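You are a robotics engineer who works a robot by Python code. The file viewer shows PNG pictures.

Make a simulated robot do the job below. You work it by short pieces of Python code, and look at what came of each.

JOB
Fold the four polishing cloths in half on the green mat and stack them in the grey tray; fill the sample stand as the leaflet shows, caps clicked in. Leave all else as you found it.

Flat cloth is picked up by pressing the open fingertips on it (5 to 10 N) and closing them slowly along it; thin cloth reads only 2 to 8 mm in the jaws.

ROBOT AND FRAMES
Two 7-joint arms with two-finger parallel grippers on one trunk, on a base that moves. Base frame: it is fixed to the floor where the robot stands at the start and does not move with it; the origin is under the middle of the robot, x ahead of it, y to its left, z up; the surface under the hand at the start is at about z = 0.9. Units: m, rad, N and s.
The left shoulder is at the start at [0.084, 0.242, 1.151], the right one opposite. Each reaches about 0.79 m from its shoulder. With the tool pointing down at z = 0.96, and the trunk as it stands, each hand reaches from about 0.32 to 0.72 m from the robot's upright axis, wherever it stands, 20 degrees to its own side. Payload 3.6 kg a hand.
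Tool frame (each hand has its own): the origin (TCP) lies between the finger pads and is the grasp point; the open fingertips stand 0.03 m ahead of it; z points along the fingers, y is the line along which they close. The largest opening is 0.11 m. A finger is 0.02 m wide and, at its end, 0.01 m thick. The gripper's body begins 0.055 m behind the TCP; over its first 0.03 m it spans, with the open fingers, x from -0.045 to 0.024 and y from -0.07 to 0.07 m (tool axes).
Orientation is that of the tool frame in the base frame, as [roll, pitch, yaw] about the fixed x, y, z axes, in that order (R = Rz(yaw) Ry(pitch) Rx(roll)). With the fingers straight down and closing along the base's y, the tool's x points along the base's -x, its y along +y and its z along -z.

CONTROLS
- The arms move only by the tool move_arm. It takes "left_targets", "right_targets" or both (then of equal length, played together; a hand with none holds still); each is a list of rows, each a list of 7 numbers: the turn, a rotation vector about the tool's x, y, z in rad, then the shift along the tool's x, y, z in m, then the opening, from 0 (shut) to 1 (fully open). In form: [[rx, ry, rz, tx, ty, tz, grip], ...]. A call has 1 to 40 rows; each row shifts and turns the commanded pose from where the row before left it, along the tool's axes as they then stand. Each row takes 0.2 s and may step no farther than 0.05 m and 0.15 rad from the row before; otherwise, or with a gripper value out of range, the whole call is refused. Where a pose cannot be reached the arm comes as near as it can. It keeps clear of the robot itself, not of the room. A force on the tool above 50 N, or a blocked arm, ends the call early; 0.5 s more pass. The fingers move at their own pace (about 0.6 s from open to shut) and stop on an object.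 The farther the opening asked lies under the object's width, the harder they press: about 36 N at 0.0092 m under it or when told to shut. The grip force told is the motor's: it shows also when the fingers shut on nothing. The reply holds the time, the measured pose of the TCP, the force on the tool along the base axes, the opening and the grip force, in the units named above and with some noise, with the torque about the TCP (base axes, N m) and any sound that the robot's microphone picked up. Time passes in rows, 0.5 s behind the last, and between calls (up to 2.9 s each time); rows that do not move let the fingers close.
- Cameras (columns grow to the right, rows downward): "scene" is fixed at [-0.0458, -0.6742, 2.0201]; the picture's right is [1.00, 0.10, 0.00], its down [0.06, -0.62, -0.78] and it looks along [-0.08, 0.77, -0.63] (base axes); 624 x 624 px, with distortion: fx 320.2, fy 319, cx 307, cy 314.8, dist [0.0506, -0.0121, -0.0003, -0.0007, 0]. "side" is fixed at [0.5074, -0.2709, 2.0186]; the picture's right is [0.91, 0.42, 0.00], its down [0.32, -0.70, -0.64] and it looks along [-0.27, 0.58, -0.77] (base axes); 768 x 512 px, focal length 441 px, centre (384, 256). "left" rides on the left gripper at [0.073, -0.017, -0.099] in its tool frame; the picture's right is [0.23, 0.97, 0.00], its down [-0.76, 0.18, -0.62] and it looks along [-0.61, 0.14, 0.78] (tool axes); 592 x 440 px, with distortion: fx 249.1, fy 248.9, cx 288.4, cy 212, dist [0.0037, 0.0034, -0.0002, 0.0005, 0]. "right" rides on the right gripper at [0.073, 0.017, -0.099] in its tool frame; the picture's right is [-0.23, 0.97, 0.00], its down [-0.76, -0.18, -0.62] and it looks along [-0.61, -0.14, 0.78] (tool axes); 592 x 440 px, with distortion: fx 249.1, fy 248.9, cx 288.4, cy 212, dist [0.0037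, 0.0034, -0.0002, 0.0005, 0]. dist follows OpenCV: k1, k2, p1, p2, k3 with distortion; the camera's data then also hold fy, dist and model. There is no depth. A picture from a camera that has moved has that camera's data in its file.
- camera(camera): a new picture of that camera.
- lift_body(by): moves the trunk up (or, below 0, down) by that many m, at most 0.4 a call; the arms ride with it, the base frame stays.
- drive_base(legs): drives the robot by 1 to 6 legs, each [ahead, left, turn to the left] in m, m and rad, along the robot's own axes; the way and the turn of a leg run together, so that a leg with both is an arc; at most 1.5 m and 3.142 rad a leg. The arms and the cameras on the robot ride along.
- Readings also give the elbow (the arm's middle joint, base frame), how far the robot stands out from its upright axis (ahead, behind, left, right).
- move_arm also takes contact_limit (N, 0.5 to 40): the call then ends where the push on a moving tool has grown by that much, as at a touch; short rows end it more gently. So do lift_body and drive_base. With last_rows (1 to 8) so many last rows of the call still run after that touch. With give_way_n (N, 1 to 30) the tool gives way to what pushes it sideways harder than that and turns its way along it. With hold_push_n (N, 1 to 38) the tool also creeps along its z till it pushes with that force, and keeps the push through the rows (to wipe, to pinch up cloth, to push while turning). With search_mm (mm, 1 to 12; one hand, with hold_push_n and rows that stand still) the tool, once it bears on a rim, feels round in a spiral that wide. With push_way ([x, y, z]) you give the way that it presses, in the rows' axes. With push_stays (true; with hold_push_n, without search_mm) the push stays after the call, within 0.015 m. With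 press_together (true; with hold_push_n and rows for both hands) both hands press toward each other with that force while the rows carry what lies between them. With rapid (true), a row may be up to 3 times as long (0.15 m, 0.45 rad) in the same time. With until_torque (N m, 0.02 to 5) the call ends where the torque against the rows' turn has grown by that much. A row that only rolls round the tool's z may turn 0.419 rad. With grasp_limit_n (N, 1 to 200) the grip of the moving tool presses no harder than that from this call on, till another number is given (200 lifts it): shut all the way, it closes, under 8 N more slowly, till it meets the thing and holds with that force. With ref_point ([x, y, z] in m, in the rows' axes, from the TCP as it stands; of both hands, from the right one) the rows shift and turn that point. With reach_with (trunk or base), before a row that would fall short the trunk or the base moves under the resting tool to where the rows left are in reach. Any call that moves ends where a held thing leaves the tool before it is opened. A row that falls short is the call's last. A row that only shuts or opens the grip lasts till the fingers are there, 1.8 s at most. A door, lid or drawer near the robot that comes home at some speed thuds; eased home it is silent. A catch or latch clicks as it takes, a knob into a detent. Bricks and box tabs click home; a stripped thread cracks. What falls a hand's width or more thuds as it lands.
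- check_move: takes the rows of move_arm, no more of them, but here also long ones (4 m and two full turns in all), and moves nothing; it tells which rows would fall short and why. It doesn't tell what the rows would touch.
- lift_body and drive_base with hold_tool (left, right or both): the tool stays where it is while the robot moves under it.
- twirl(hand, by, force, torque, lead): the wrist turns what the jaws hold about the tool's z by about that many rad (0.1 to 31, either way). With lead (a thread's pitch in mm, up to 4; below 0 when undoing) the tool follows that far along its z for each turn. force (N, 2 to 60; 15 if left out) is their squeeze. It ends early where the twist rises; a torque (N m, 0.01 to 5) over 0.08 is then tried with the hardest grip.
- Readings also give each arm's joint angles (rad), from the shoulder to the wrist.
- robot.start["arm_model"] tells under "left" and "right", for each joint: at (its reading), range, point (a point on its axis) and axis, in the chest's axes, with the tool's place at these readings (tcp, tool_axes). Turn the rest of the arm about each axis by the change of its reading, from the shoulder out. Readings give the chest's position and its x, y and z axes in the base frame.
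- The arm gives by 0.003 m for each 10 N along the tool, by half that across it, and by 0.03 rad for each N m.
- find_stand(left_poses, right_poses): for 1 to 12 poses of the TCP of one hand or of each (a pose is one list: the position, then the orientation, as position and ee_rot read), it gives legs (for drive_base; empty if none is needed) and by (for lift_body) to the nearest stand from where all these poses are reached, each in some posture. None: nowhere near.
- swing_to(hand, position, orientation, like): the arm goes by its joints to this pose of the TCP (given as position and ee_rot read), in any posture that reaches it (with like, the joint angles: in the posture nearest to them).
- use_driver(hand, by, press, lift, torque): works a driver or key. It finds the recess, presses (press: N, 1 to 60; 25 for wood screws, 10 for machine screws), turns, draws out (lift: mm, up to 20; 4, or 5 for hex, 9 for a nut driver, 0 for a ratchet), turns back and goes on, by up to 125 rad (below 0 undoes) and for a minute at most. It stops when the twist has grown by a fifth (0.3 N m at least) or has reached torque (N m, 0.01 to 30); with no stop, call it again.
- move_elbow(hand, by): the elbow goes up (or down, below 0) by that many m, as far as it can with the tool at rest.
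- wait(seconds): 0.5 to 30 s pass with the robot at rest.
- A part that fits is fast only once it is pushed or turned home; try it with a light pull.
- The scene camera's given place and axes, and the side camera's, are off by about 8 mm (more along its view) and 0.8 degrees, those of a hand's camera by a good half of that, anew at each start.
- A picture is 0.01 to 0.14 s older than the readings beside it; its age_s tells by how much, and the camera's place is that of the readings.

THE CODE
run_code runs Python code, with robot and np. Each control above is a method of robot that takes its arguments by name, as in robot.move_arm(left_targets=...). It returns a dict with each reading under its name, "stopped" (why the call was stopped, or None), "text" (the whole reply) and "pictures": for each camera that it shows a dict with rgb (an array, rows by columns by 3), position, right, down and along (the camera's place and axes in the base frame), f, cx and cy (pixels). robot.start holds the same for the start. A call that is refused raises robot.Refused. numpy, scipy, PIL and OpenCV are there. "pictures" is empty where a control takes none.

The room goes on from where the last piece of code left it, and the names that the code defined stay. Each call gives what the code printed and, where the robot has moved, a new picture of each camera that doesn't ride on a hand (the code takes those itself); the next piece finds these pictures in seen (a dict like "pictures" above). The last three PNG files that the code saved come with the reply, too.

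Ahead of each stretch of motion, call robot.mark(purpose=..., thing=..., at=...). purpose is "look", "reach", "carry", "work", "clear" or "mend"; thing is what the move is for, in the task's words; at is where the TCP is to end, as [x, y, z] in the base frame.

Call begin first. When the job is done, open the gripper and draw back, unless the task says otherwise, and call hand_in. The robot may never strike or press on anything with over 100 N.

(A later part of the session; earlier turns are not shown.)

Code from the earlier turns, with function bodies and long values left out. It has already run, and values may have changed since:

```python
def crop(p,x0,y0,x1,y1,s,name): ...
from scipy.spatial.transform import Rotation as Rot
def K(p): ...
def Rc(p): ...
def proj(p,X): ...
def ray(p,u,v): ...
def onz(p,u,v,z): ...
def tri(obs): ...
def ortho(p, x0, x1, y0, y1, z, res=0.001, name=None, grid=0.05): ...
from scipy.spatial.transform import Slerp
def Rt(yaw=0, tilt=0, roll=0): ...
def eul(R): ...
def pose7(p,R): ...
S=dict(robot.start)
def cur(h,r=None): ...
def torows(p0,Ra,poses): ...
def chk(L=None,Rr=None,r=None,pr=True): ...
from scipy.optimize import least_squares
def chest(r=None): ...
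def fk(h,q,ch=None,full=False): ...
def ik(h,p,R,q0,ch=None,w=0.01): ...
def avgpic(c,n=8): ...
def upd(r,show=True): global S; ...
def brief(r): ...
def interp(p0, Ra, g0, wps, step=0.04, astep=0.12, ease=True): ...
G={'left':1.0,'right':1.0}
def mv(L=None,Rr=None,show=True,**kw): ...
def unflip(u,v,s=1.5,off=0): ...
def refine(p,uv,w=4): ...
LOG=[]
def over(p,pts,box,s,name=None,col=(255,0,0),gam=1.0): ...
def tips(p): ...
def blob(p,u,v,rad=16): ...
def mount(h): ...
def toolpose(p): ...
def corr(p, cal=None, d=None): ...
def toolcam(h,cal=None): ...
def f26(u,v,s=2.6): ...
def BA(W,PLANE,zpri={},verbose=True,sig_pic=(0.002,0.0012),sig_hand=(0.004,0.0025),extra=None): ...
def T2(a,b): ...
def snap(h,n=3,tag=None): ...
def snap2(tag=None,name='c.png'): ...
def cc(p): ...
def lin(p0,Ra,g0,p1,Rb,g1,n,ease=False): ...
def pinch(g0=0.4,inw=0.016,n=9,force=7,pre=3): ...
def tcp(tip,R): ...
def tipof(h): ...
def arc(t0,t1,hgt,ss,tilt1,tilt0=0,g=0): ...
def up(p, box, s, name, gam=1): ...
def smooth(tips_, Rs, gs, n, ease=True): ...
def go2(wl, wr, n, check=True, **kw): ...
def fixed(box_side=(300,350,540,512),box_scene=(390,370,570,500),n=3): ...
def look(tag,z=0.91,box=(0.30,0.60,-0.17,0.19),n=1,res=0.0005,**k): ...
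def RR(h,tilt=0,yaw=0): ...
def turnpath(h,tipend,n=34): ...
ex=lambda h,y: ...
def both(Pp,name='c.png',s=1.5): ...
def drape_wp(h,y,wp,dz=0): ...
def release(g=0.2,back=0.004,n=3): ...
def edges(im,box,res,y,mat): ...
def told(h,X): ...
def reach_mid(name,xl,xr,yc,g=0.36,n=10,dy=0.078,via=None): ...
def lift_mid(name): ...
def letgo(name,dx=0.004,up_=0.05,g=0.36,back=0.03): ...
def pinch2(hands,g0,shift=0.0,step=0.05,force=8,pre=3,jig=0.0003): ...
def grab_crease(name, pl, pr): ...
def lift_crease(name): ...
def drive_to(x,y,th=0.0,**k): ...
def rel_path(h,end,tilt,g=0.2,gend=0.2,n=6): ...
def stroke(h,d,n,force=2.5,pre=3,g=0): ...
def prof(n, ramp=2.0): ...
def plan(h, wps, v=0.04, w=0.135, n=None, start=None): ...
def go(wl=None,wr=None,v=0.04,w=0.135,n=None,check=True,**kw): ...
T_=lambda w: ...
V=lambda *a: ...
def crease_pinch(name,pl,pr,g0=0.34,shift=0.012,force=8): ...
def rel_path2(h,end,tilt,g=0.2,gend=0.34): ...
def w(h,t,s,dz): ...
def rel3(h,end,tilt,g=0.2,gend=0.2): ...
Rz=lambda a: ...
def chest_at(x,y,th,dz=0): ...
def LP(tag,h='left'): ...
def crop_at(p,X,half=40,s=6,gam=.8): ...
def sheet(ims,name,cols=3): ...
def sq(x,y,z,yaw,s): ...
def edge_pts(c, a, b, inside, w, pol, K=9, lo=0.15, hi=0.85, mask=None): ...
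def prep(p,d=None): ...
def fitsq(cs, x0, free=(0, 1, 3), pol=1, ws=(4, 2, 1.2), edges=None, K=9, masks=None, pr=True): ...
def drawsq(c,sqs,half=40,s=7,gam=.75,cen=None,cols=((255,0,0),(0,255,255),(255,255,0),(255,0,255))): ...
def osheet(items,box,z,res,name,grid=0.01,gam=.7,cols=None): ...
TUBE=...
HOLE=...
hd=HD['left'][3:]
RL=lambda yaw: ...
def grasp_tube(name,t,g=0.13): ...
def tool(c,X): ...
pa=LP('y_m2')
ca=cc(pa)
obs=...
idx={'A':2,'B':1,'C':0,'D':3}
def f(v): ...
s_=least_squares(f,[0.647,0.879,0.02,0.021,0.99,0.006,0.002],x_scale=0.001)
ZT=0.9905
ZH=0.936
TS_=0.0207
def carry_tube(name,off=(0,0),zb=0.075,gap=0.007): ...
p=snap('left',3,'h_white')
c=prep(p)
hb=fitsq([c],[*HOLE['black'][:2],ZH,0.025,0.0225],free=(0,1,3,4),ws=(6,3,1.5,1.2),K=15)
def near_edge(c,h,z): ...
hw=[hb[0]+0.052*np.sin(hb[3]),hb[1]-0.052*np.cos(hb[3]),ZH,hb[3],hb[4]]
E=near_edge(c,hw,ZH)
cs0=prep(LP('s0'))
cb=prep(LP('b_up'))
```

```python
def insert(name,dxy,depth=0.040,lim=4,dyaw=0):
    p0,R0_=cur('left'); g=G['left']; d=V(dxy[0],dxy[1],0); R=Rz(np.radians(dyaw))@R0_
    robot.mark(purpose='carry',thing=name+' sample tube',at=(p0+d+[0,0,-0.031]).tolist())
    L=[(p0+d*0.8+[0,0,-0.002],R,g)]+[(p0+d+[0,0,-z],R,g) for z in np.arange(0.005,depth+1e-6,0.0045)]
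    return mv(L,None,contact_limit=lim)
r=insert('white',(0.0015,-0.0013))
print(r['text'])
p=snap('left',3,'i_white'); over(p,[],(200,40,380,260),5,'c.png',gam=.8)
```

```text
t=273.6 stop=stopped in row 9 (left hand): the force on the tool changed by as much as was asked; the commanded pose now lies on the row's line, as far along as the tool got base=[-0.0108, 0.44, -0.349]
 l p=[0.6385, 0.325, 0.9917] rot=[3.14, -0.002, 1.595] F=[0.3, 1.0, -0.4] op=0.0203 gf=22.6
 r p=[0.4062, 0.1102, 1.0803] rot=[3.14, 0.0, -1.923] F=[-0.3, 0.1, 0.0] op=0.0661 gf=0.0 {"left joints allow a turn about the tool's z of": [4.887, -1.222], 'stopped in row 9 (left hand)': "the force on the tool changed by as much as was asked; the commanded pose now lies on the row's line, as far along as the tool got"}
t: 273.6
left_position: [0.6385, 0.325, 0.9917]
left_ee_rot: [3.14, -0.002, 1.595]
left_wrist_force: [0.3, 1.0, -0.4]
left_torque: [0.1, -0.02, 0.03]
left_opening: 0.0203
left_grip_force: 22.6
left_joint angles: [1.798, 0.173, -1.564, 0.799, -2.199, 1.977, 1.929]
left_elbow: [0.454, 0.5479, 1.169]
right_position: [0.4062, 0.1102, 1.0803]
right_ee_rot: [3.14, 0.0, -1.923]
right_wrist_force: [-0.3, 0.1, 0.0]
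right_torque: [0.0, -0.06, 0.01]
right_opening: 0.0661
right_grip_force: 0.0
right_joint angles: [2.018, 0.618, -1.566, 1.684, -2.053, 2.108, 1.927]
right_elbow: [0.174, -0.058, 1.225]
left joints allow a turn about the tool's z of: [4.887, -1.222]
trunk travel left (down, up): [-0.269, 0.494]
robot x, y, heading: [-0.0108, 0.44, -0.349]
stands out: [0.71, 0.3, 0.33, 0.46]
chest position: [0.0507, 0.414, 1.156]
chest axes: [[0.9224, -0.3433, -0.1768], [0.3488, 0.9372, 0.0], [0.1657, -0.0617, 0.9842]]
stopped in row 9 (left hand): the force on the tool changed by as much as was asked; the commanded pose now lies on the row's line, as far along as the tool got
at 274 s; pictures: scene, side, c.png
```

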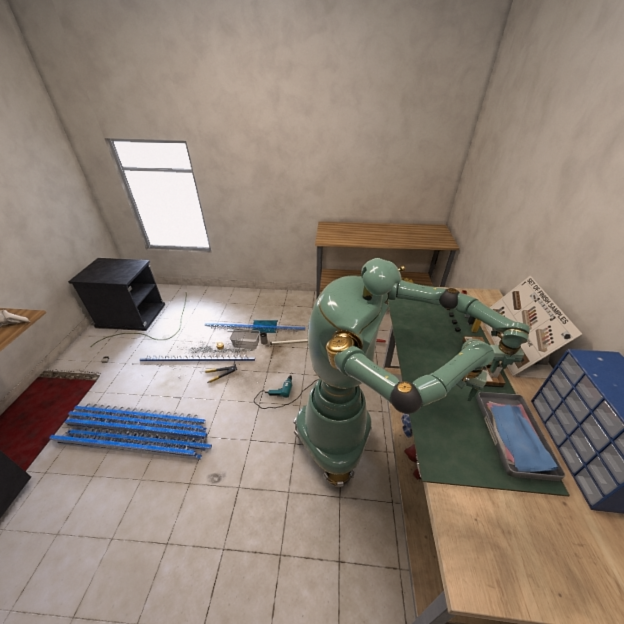

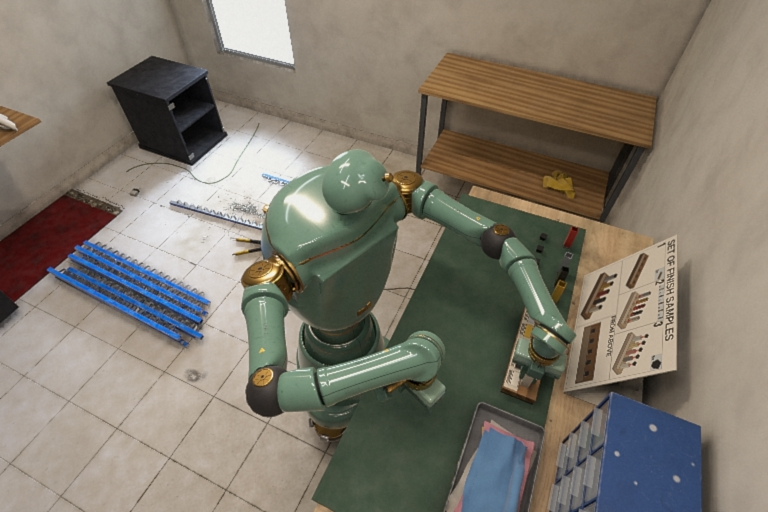

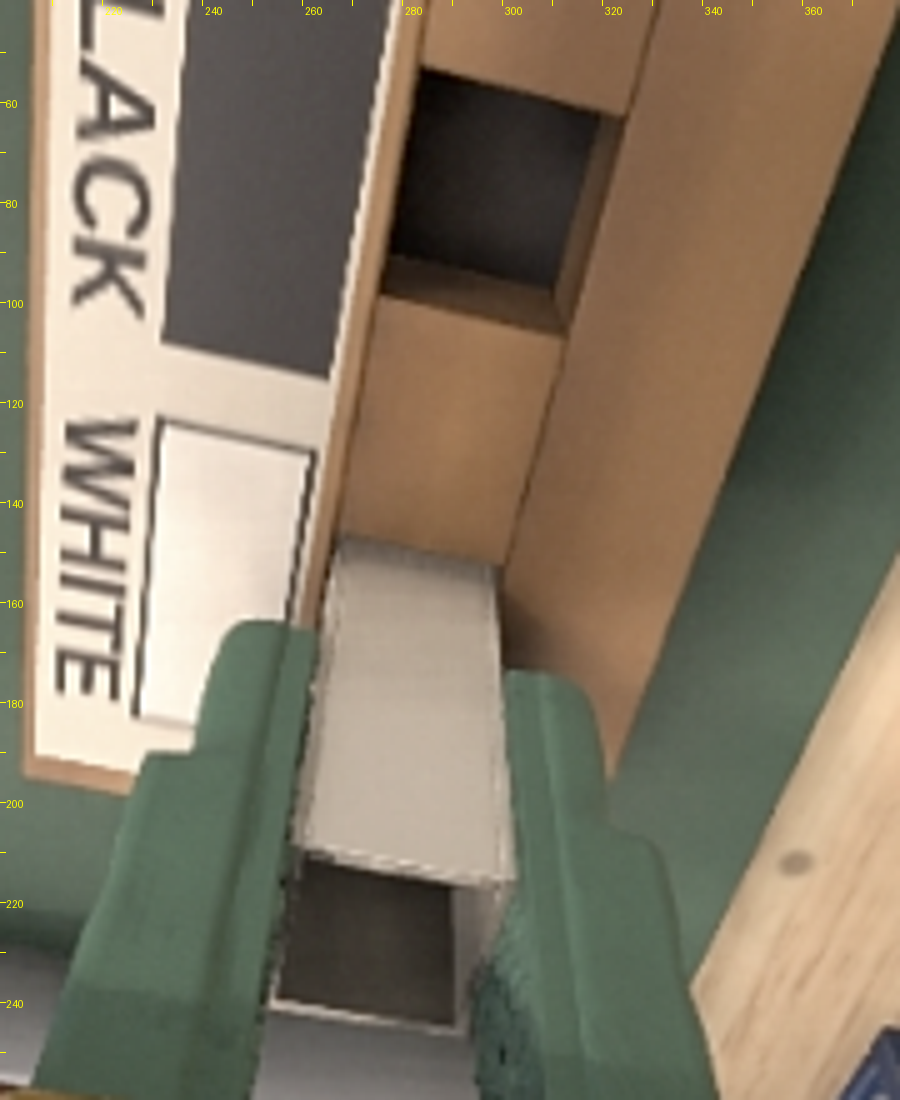

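```python
c=prep(p); Xt=onz(c,312.6,106.8,ZH)
for z in (0.912,0.914,0.916,0.918): print(z,((onz(c,309.8,97.3,z)-Xt)*1000).round(1))
def next_tube(name,prev):
    p0,R0_=cur('left'); x,y,a=TUBE[name]; tgt=V(x,y,1.037)-hd; R=RL(a)
    robot.mark(purpose='clear',thing=prev+' sample tube',at=(p0+[0,0,0.055]).tolist())
    L=[(p0,R0_,0.30)]
    wp=[(p0+[0,0,0.035],R0_,0.32),(p0+[0.001,0.02,0.062],R0_,0.34),(V((p0[0]+tgt[0])/2,(p0[1]+tgt[1])/2,1.055),Slerp([0,1],Rot.from_matrix([R0_,R]))(0.5).as_matrix(),0.34),(tgt+[0,-0.03,0.008],R,0.34),(tgt,R,0.34)]
    path=plan('left',wp,start=(p0,R0_,0.30))
    k=next(i for i,a_ in enumerate(path) if a_[0][2]>p0[2]+0.05)
    return L+path,k
def see_tube(name,pol=1):
    p=snap('left',3,'t_'+name); c=prep(p); x,y,a=TUBE[name]
    t=fitsq([c],[x,y,ZT,np.radians(a),0.018],ws=(6,4,2,1.2),pol=pol); fitsq([c],t,free=(0,1,3,4),ws=(1.2,))
    drawsq(c,[t,[*t[:4],TS_]],40,10,gam=.5 if name=='black' else .75).save('a.png'); over(p,[],(0,0,592,440),2,'c.png'); return t
TUBE['black']=(0.6495,0.6985,5)
L,k=next_tube('black','white')
print(chk(L,None,pr=False)['text'][:100],len(L),k)
robot.mark(purpose='reach',thing='black sample tube',at=[0.651,0.70,0.984])
r=mv(L,None)
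t=see_tube('black')
```

```text
0.912 [  0.3  -0.6 -24. ]
0.914 [ -0.   -0.1 -22. ]
0.916 [ -0.3   0.3 -20. ]
0.918 [ -0.6   0.7 -18. ]
every row is in reach 13 2
t=276.9 stop=None base=[-0.0108, 0.44, -0.349]
 l p=[0.6499, 0.7011, 1.035] rot=[3.14, 0.009, 1.66] F=[0.0, 0.0, 0.2] op=0.0364 gf=0.0
 r p=[0.4062, 0.1103, 1.0803] rot=[3.14, 0.002, -1.923] F=[-0.3, 0.2, 0.2] op=0.0661 gf=0.1 {"left joints allow a turn about the tool's z of": [4.538, -1.571]}
x 0.6505 y 0.6969 z 0.9905 yaw 5.3 s 0.0180 n 36 rms 0.08 [0.08]
x 0.6505 y 0.6969 z 0.9905 yaw 5.3 s 0.0181 n 36 rms 0.06 [0.06]
at 277 s; pictures: scene, side, a.png, c.png
```

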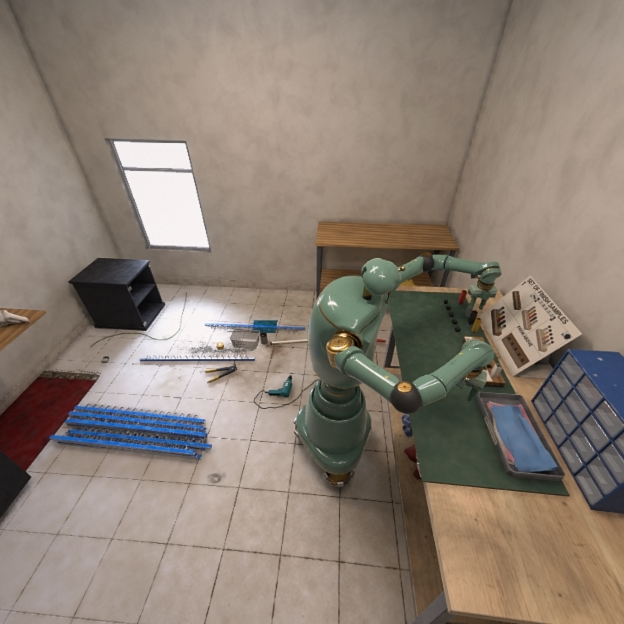

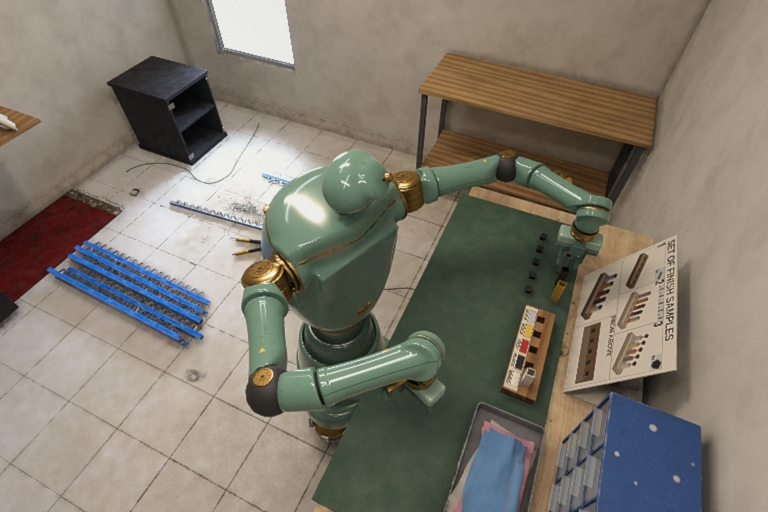

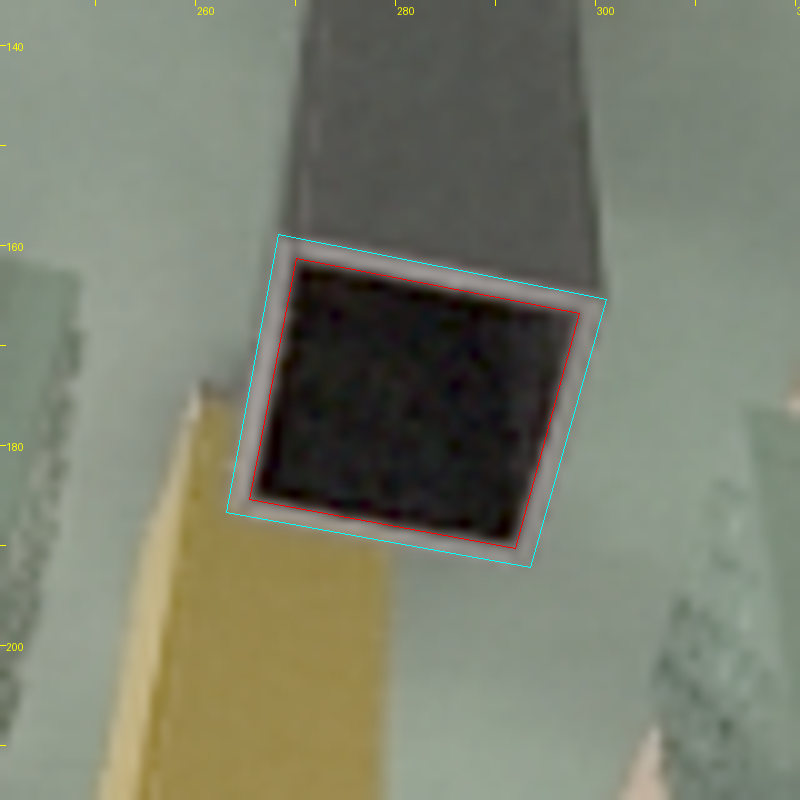

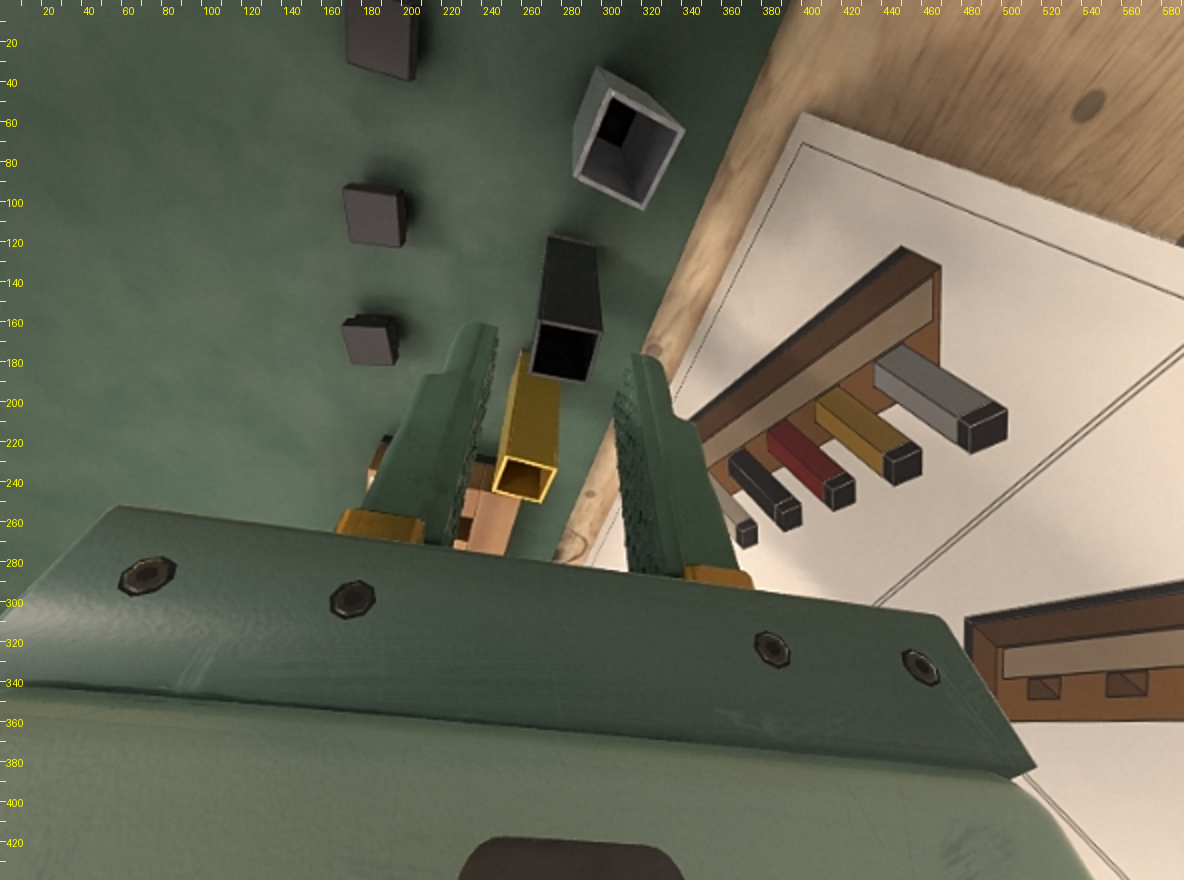

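```python
def grasp_tube(name,t,g=0.13):
    P=V(t[0],t[1],0.9833)-hd; R=RL(np.degrees(t[3]))
    robot.mark(purpose='reach',thing=name+' sample tube',at=P.tolist())
    L=plan('left',[(P+[0,0,0.035],R,0.33),(P,R,0.30)],v=0.018)
    L+=[(P,R,g),(P,R,g)]
    return mv(L,None)
def inhand(p,pol=1):
    # top rim of the held tube -> centre in the tool frame
    c=prep(p); yaw=eul(c['tR'])[2]-np.pi/2; z=c['tp'][2]+(ZT-0.9833)
    t=fitsq([c],[c['tp'][0],c['tp'][1],z,yaw,0.018],free=(0,1),ws=(4,2,1.2),pol=pol,edges=[[0,1,2]])
    o=tool(c,t[:3])[0]; print('in hand',(o*1000).round(1)); return o,t,c
HOLE.update({'black':(0.6360,0.3746,1.4),'red':(0.6340,0.4264,1.4),'gold':(0.6322,0.4783,1.4),'silver':(0.6303,0.5302,1.4)})
r=grasp_tube('black',t)
p=snap('left',2,'g_black'); o,tt,c=inhand(p); im1=drawsq(c,[tt,[*tt[:4],TS_],[tt[0],tt[1],0.911,tt[3],TS_]],70,6,gam=.5,cen=tt[:3]-[0,0,0.03])
if 0.019<r['left_opening']<0.022 and abs(o[0])<0.003:
    r=carry_tube('black',off=(o[0],0))
    p=snap('left',3,'h_black')
    sheet([im1,over(p,[],(210,40,370,250),4,gam=.6)],'a.png')
```

```text
t=278.9 stop=None base=[-0.0108, 0.44, -0.349]
 l p=[0.652, 0.6983, 0.9828] rot=[3.141, -0.003, 1.662] F=[0.0, 0.1, 0.1] op=0.0203 gf=21.9
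 r p=[0.4063, 0.1103, 1.0803] rot=[3.14, 0.0, -1.923] F=[-0.3, 0.2, 0.0] op=0.0661 gf=0.0 {'left_mean force': [0.07, 0.02, 0.16], 'right_mean force': [-0.37, 0.11, -0.03], "left joints allow a turn about the tool's z of": [4.712, -1.396]}
x 0.6491 y 0.6967 z 0.9904 yaw 5.2 s 0.0180 n 25 rms 0.25 [0.25]
in hand [-0.7 -1.3 -7.2]
t=282.0 stop=None base=[-0.0108, 0.44, -0.349]
 l p=[0.6383, 0.3772, 1.0171] rot=[-3.138, -0.004, 1.594] F=[-0.2, 0.0, 0.0] op=0.0203 gf=21.8
 r p=[0.4063, 0.1102, 1.0803] rot=[3.14, 0.0, -1.921] F=[-0.3, 0.0, -0.1] op=0.0661 gf=0.2 {"left joints allow a turn about the tool's z of": [4.887, -1.222]}
at 282 s; pictures: scene, side, a.png
```

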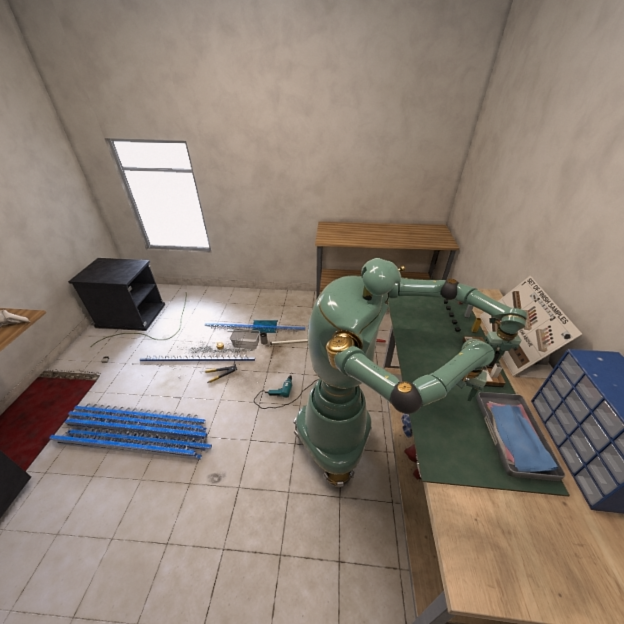

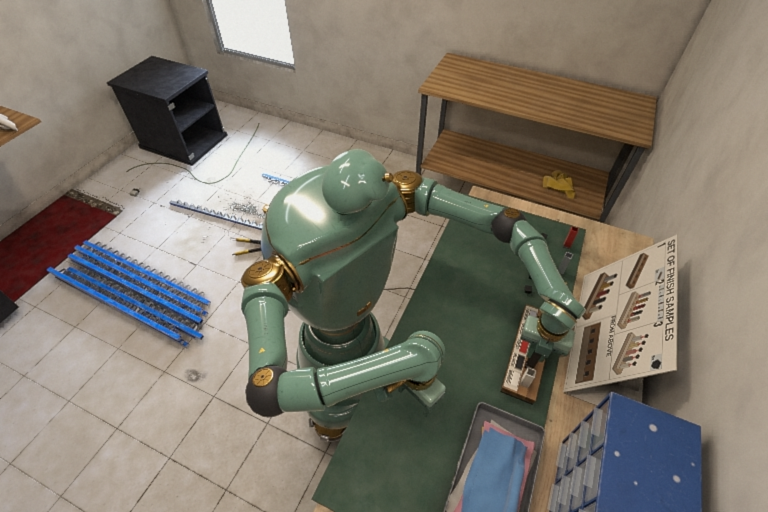

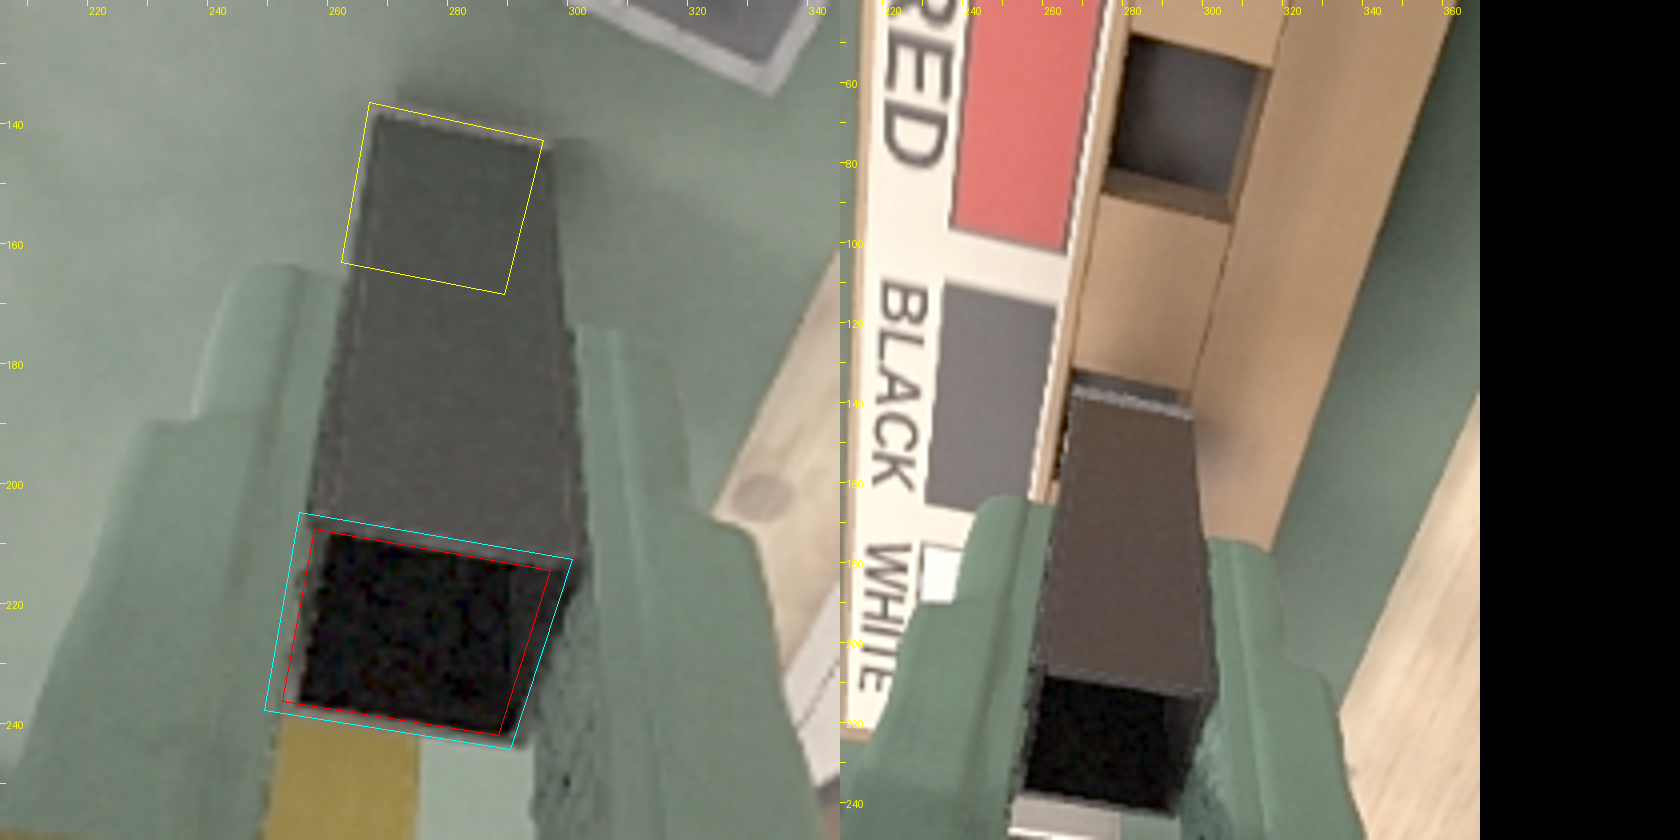

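```python
ORDER=['silver','gold','red','black','white']
def hole_err(p,name,ox):
    c=prep(p); i=ORDER.index(name); sqs=[]
    if i>0:
        nb=ORDER[i-1]; hb=fitsq([c],[*HOLE[nb][:2],ZH,0.025,0.0228],free=(0,1,3),ws=(6,3,1.5,1.2),K=15); HOLE[nb]=(hb[0],hb[1],1.45); sqs=[hb]
        hw=[hb[0]+0.0518*np.sin(0.0255),hb[1]-0.0518,ZH,0.0255,0.0228]
    else: hw=[*HOLE[name][:2],ZH,0.0255,0.0228]
    E=near_edge(c,hw,ZH); print('near edge y off',round(np.median(E[:,1])-(hw[1]+0.0114),4))
    B=c['tp']+c['tR']@V(ox,0,0.075); d=np.array(hw[:2])-B[:2]; print('hole',np.round(hw[:2],4),'err mm',(d*1000).round(1))
    HOLE[name]=(hw[0],hw[1],1.45)
    drawsq(c,[hw,[B[0],B[1],B[2]+0.003,0.0255,TS_]]+sqs,62,7,cen=[hw[0],hw[1]+0.025,ZH],gam=.6).save('b.png')
    return d
def settle():
    return upd({k:v for k,v in robot.camera(camera='left').items() if k!='pictures'},False)
d=hole_err(p,'black',o[0])
print([k for k in robot.camera(camera='left') if k!='pictures'][:8])
```

```text
x 0.6341 y 0.4267 z 0.9360 yaw 1.7 s 0.0228 n 60 rms 0.13 [0.13]
near edge y off 0.0001
hole [0.6354 0.3749] err mm [-1.  -1.1]
['stopped', 'text', 'taken']
at 282 s; pictures: b.png
```

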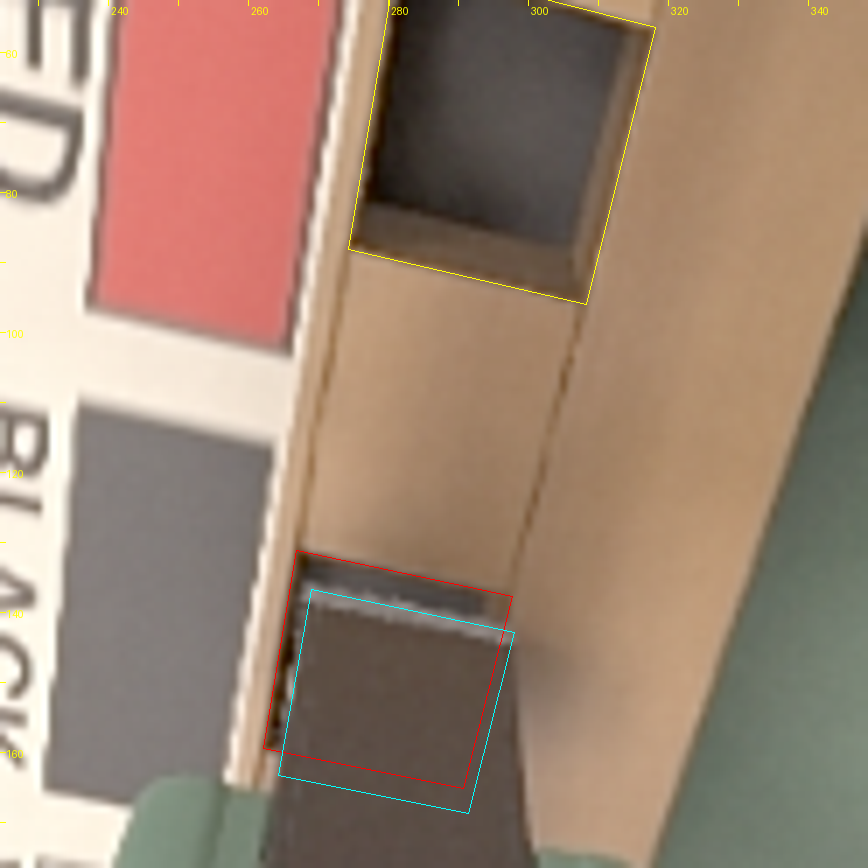

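```python
def sync(p):
    tp,tR=p.get('TP') or toolpose(p); print('sync',((tp-cur('left')[0])*1000).round(1),Rot.from_matrix(cur('left')[1].T@tR).as_rotvec().round(4))
    S['left_position']=list(tp); S['left_ee_rot']=list(eul(tR))
r=insert('black',d,depth=0.036)
ok=r['left_position'][2]<0.994; print(ok)
if ok:
    TUBE['red']=(0.6455,0.8768,1.6)
    L,k=next_tube('red','black')
    print(chk(L,None,pr=False)['text'][:100],len(L))
    robot.mark(purpose='reach',thing='red sample tube',at=[0.647,0.879,0.984])
    r=mv(L,None)
    t=see_tube('red'); sync(LOG[-1])
```

```text
t=284.2 stop=stopped in row 8 (left hand): the force on the tool changed by as much as was asked; the commanded pose now lies on the row's line, as far along as the tool got base=[-0.0108, 0.44, -0.349]
 l p=[0.637, 0.3755, 0.9914] rot=[-3.138, -0.004, 1.594] F=[-0.1, 0.1, 0.0] op=0.0203 gf=21.7
 r p=[0.406, 0.1102, 1.0804] rot=[3.14, 0.0, -1.923] F=[-0.4, 0.4, 0.0] op=0.0661 gf=0.1 {"left joints allow a turn about the tool's z of": [5.061, -1.222], 'stopped in row 8 (left hand)': "the force on the tool changed by as much as was asked; the commanded pose now lies on the row's line, as far along as the tool got"}
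True
every row is in reach 17
t=288.3 stop=None base=[-0.0108, 0.44, -0.349]
 l p=[0.6451, 0.8795, 1.0356] rot=[3.14, 0.0, 1.599] F=[-0.1, 0.1, 0.1] op=0.0364 gf=0.0
 r p=[0.4063, 0.1103, 1.0802] rot=[3.14, 0.0, -1.923] F=[-0.3, 0.3, -0.1] op=0.0661 gf=0.1 {"left joints allow a turn about the tool's z of": [4.014, -2.094]}
x 0.6454 y 0.8767 z 0.9905 yaw 1.6 s 0.0180 n 36 rms 0.10 [0.1]
x 0.6454 y 0.8767 z 0.9905 yaw 1.6 s 0.0181 n 36 rms 0.09 [0.09]
sync [-0.1  1.4  0. ] [-0.0007  0.0015 -0.0016]
at 288 s; pictures: scene, side, a.png, c.png
```

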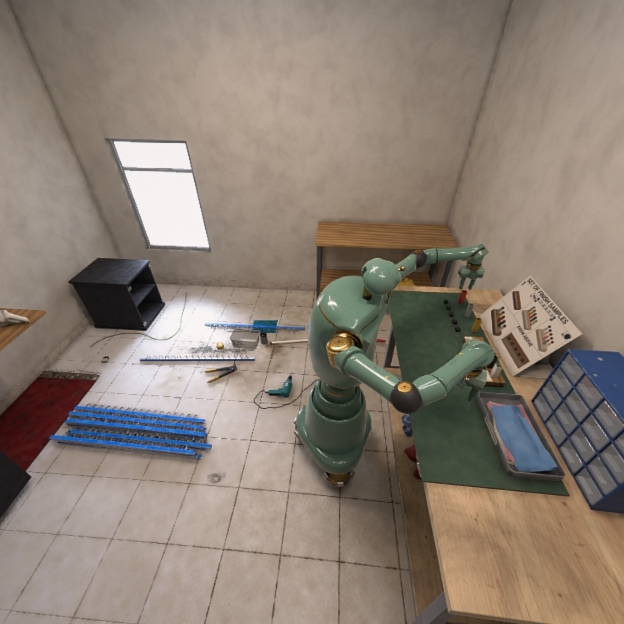

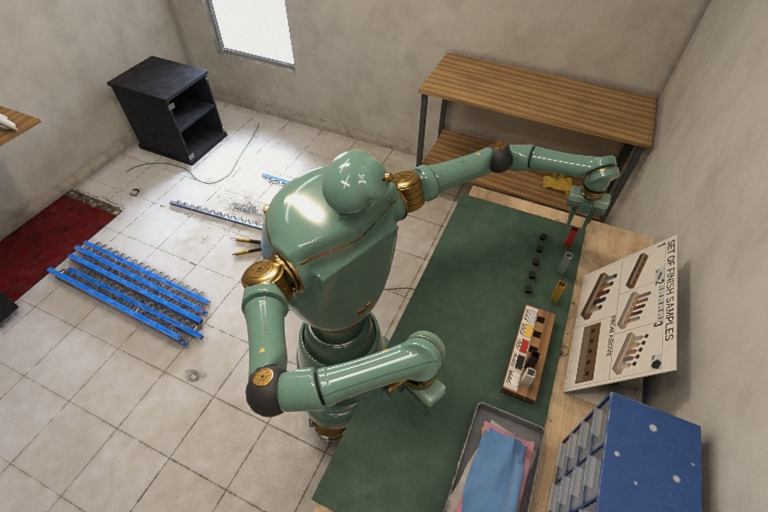

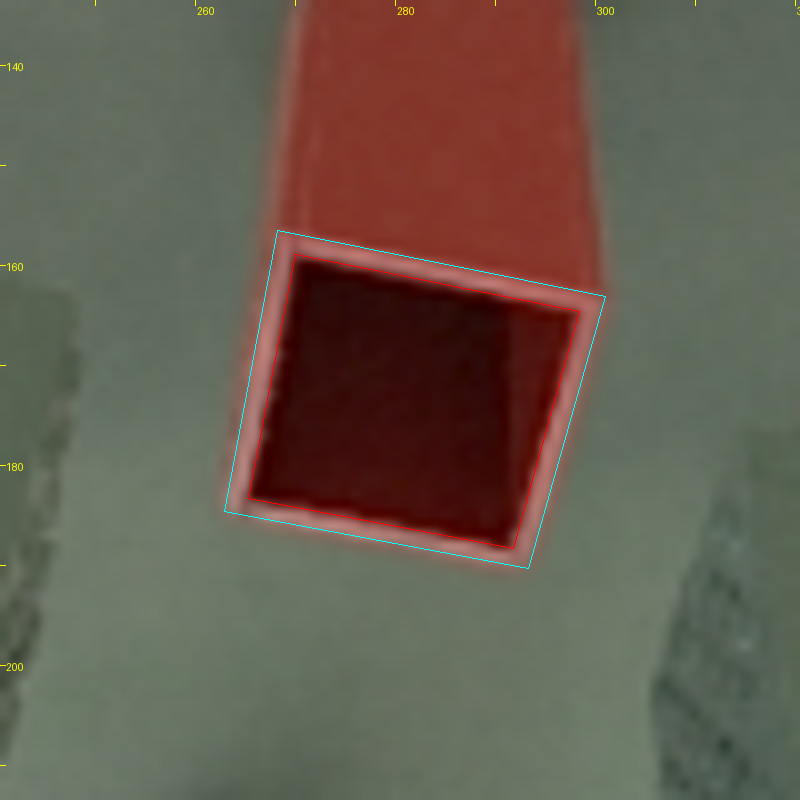

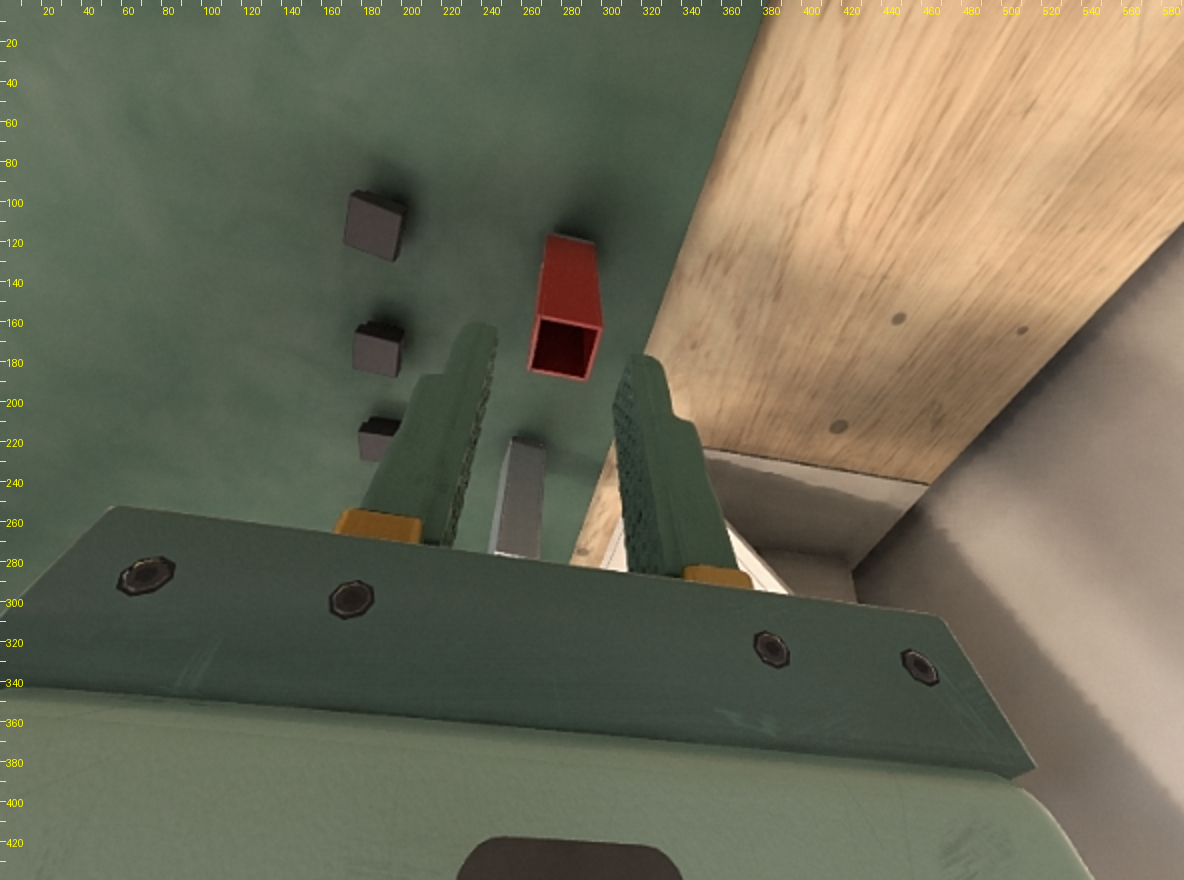

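```python
def inhand(p,pol=1):
    c=prep(p); yaw=eul(c['tR'])[2]-np.pi/2; z=c['tp'][2]+(ZT-0.9833)
    t=fitsq([c],[c['tp'][0],c['tp'][1],z,yaw,0.018],free=(1,),ws=(4,2,1.2),pol=pol,edges=[[0,2]])
    o=tool(c,t[:3])[0]; print('in hand',(o*1000).round(1)); return o,t,c
def pick_and_carry(name,t):
    r=grasp_tube(name,t)
    p=snap('left',2,'g_'+name); o,tt,c=inhand(p); sync(p)
    drawsq(c,[tt,[*tt[:4],TS_],[tt[0],tt[1],0.911,tt[3],TS_]],70,6,gam=.6,cen=tt[:3]-[0,0,0.03]).save('a.png')
    if not(0.019<r['left_opening']<0.022 and abs(o[0])<0.003): return None
    r=carry_tube(name,off=(o[0],0))
    p=snap('left',3,'h_'+name); sync(p)
    return hole_err(p,name,o[0])
d=pick_and_carry('red',t)
```

```text
t=290.4 stop=None base=[-0.0108, 0.44, -0.349]
 l p=[0.6465, 0.8767, 0.9828] rot=[3.138, 0.002, 1.6] F=[0.6, -0.2, 1.2] op=0.0203 gf=21.5
 r p=[0.4062, 0.1102, 1.0802] rot=[3.14, 0.0, -1.923] F=[-0.3, 0.3, -0.2] op=0.0661 gf=0.0 {'left_mean force': [0.6, -0.3, 1.12], 'right_mean force': [-0.35, 0.29, -0.16], "left joints allow a turn about the tool's z of": [4.014, -1.92]}
x 0.6451 y 0.8770 z 0.9904 yaw 1.7 s 0.0180 n 17 rms 0.26 [0.26]
in hand [ 0.8  0.  -7.2]
sync [-0.1  1.2 -0. ] [ 0.0003  0.0016 -0.0018]
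t=294.2 stop=None base=[-0.0108, 0.44, -0.349]
 l p=[0.6352, 0.4261, 1.0187] rot=[-3.136, 0.004, 1.592] F=[0.0, -0.1, -0.1] op=0.0203 gf=21.5
 r p=[0.4062, 0.1102, 1.0803] rot=[3.14, 0.0, -1.923] F=[-0.4, 0.3, -0.2] op=0.0661 gf=0.1 {"left joints allow a turn about the tool's z of": [5.061, -1.396]}
sync [-0.6  1.3 -0.2] [-0.0004  0.0016 -0.0023]
x 0.6323 y 0.4788 z 0.9360 yaw 1.4 s 0.0228 n 60 rms 0.12 [0.12]
near edge y off 0.0001
hole [0.6336 0.427 ] err mm [0.7 0.8]
at 294 s; pictures: scene, side, a.png, b.png
```

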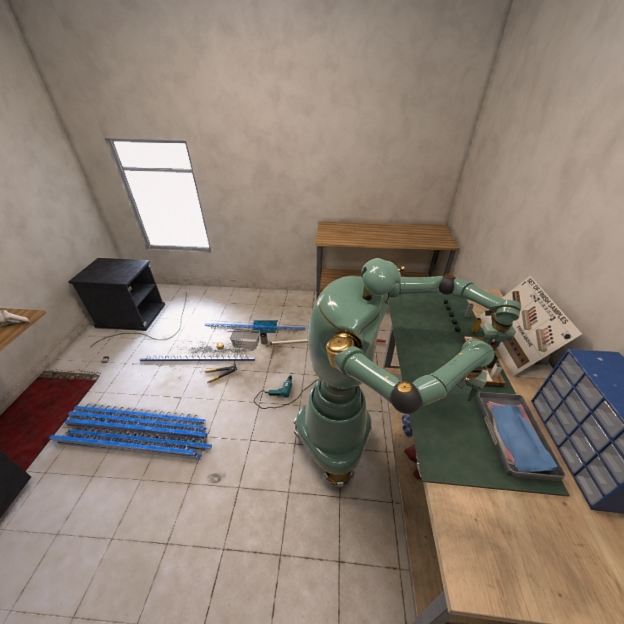

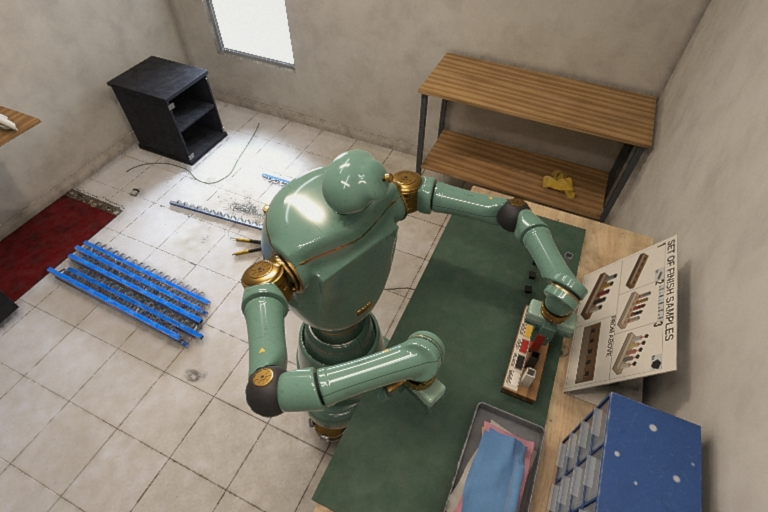

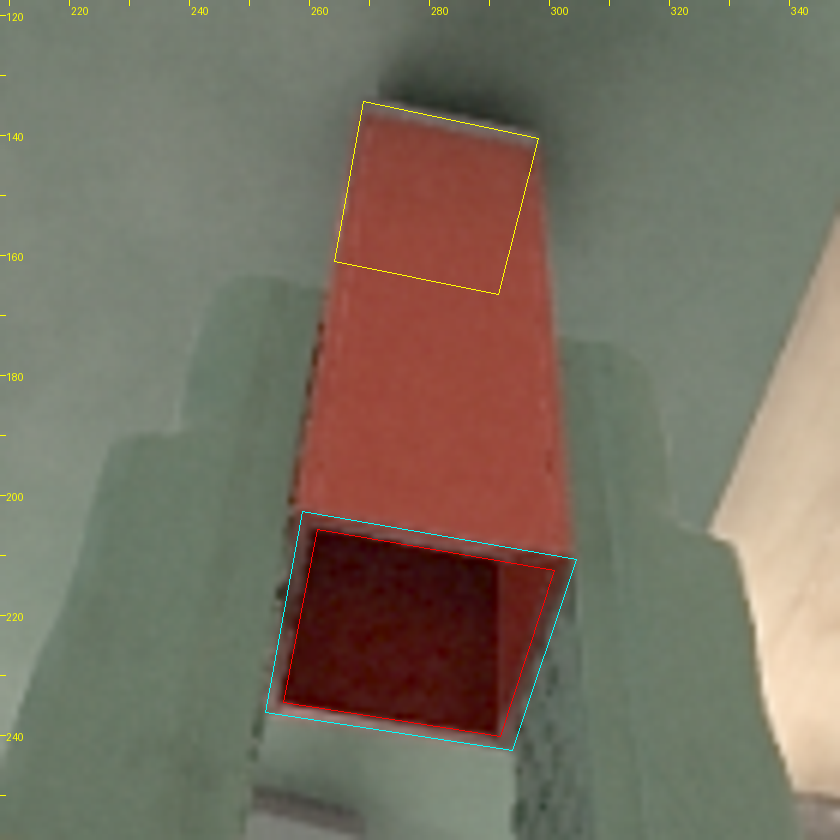

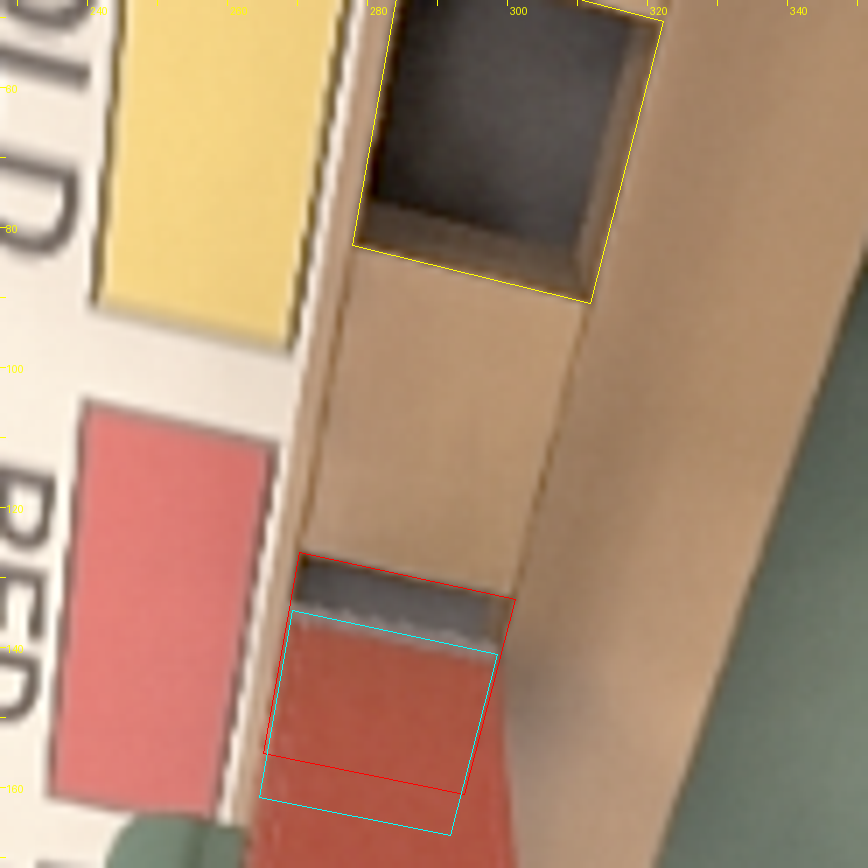

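```python
def seat_and_next(name,d,nxt):
    r=insert(name,d,depth=0.036)
    if r['left_position'][2]>0.994: print('NOT SEATED'); return None
    L,k=next_tube(nxt,name); c_=chk(L,None,pr=False)['text']
    if 'every row' not in c_: print(c_); return None
    robot.mark(purpose='reach',thing=nxt+' sample tube',at=[TUBE[nxt][0],TUBE[nxt][1],0.984])
    mv(L,None); t=see_tube(nxt); sync(LOG[-1]); return t
TUBE['gold']=(0.652,0.637,-2.5); TUBE['silver']=(0.649,0.757,-5)
t=seat_and_next('red',d,'gold')
```

```text
t=296.5 stop=stopped in row 8 (left hand): the force on the tool changed by as much as was asked; the commanded pose now lies on the row's line, as far along as the tool got base=[-0.0108, 0.44, -0.349]
 l p=[0.6356, 0.4272, 0.9912] rot=[-3.136, 0.004, 1.592] F=[-0.1, -0.1, -0.2] op=0.0203 gf=21.6
 r p=[0.4061, 0.1102, 1.0803] rot=[3.14, 0.0, -1.923] F=[-0.4, 0.3, -0.3] op=0.0661 gf=0.1 {"left joints allow a turn about the tool's z of": [5.061, -1.222], 'stopped in row 8 (left hand)': "the force on the tool changed by as much as was asked; the commanded pose now lies on the row's line, as far along as the tool got"}
t=298.8 stop=None base=[-0.0108, 0.44, -0.349]
 l p=[0.6524, 0.639, 1.0363] rot=[3.138, 0.003, 1.529] F=[0.0, 0.0, 0.0] op=0.0364 gf=0.3
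 r p=[0.4061, 0.1102, 1.08] rot=[3.14, 0.002, -1.923] F=[-0.3, 0.5, -0.2] op=0.0661 gf=0.0 {"left joints allow a turn about the tool's z of": [4.538, -1.745]}
x 0.6523 y 0.6371 z 0.9905 yaw -2.6 s 0.0180 n 36 rms 0.13 [0.13]
x 0.6523 y 0.6371 z 0.9905 yaw -2.6 s 0.0182 n 36 rms 0.07 [0.07]
sync [-0.3  1.3  0.1] [ 0.0002  0.0002 -0.0015]
at 299 s; pictures: scene, side, a.png, c.png
```

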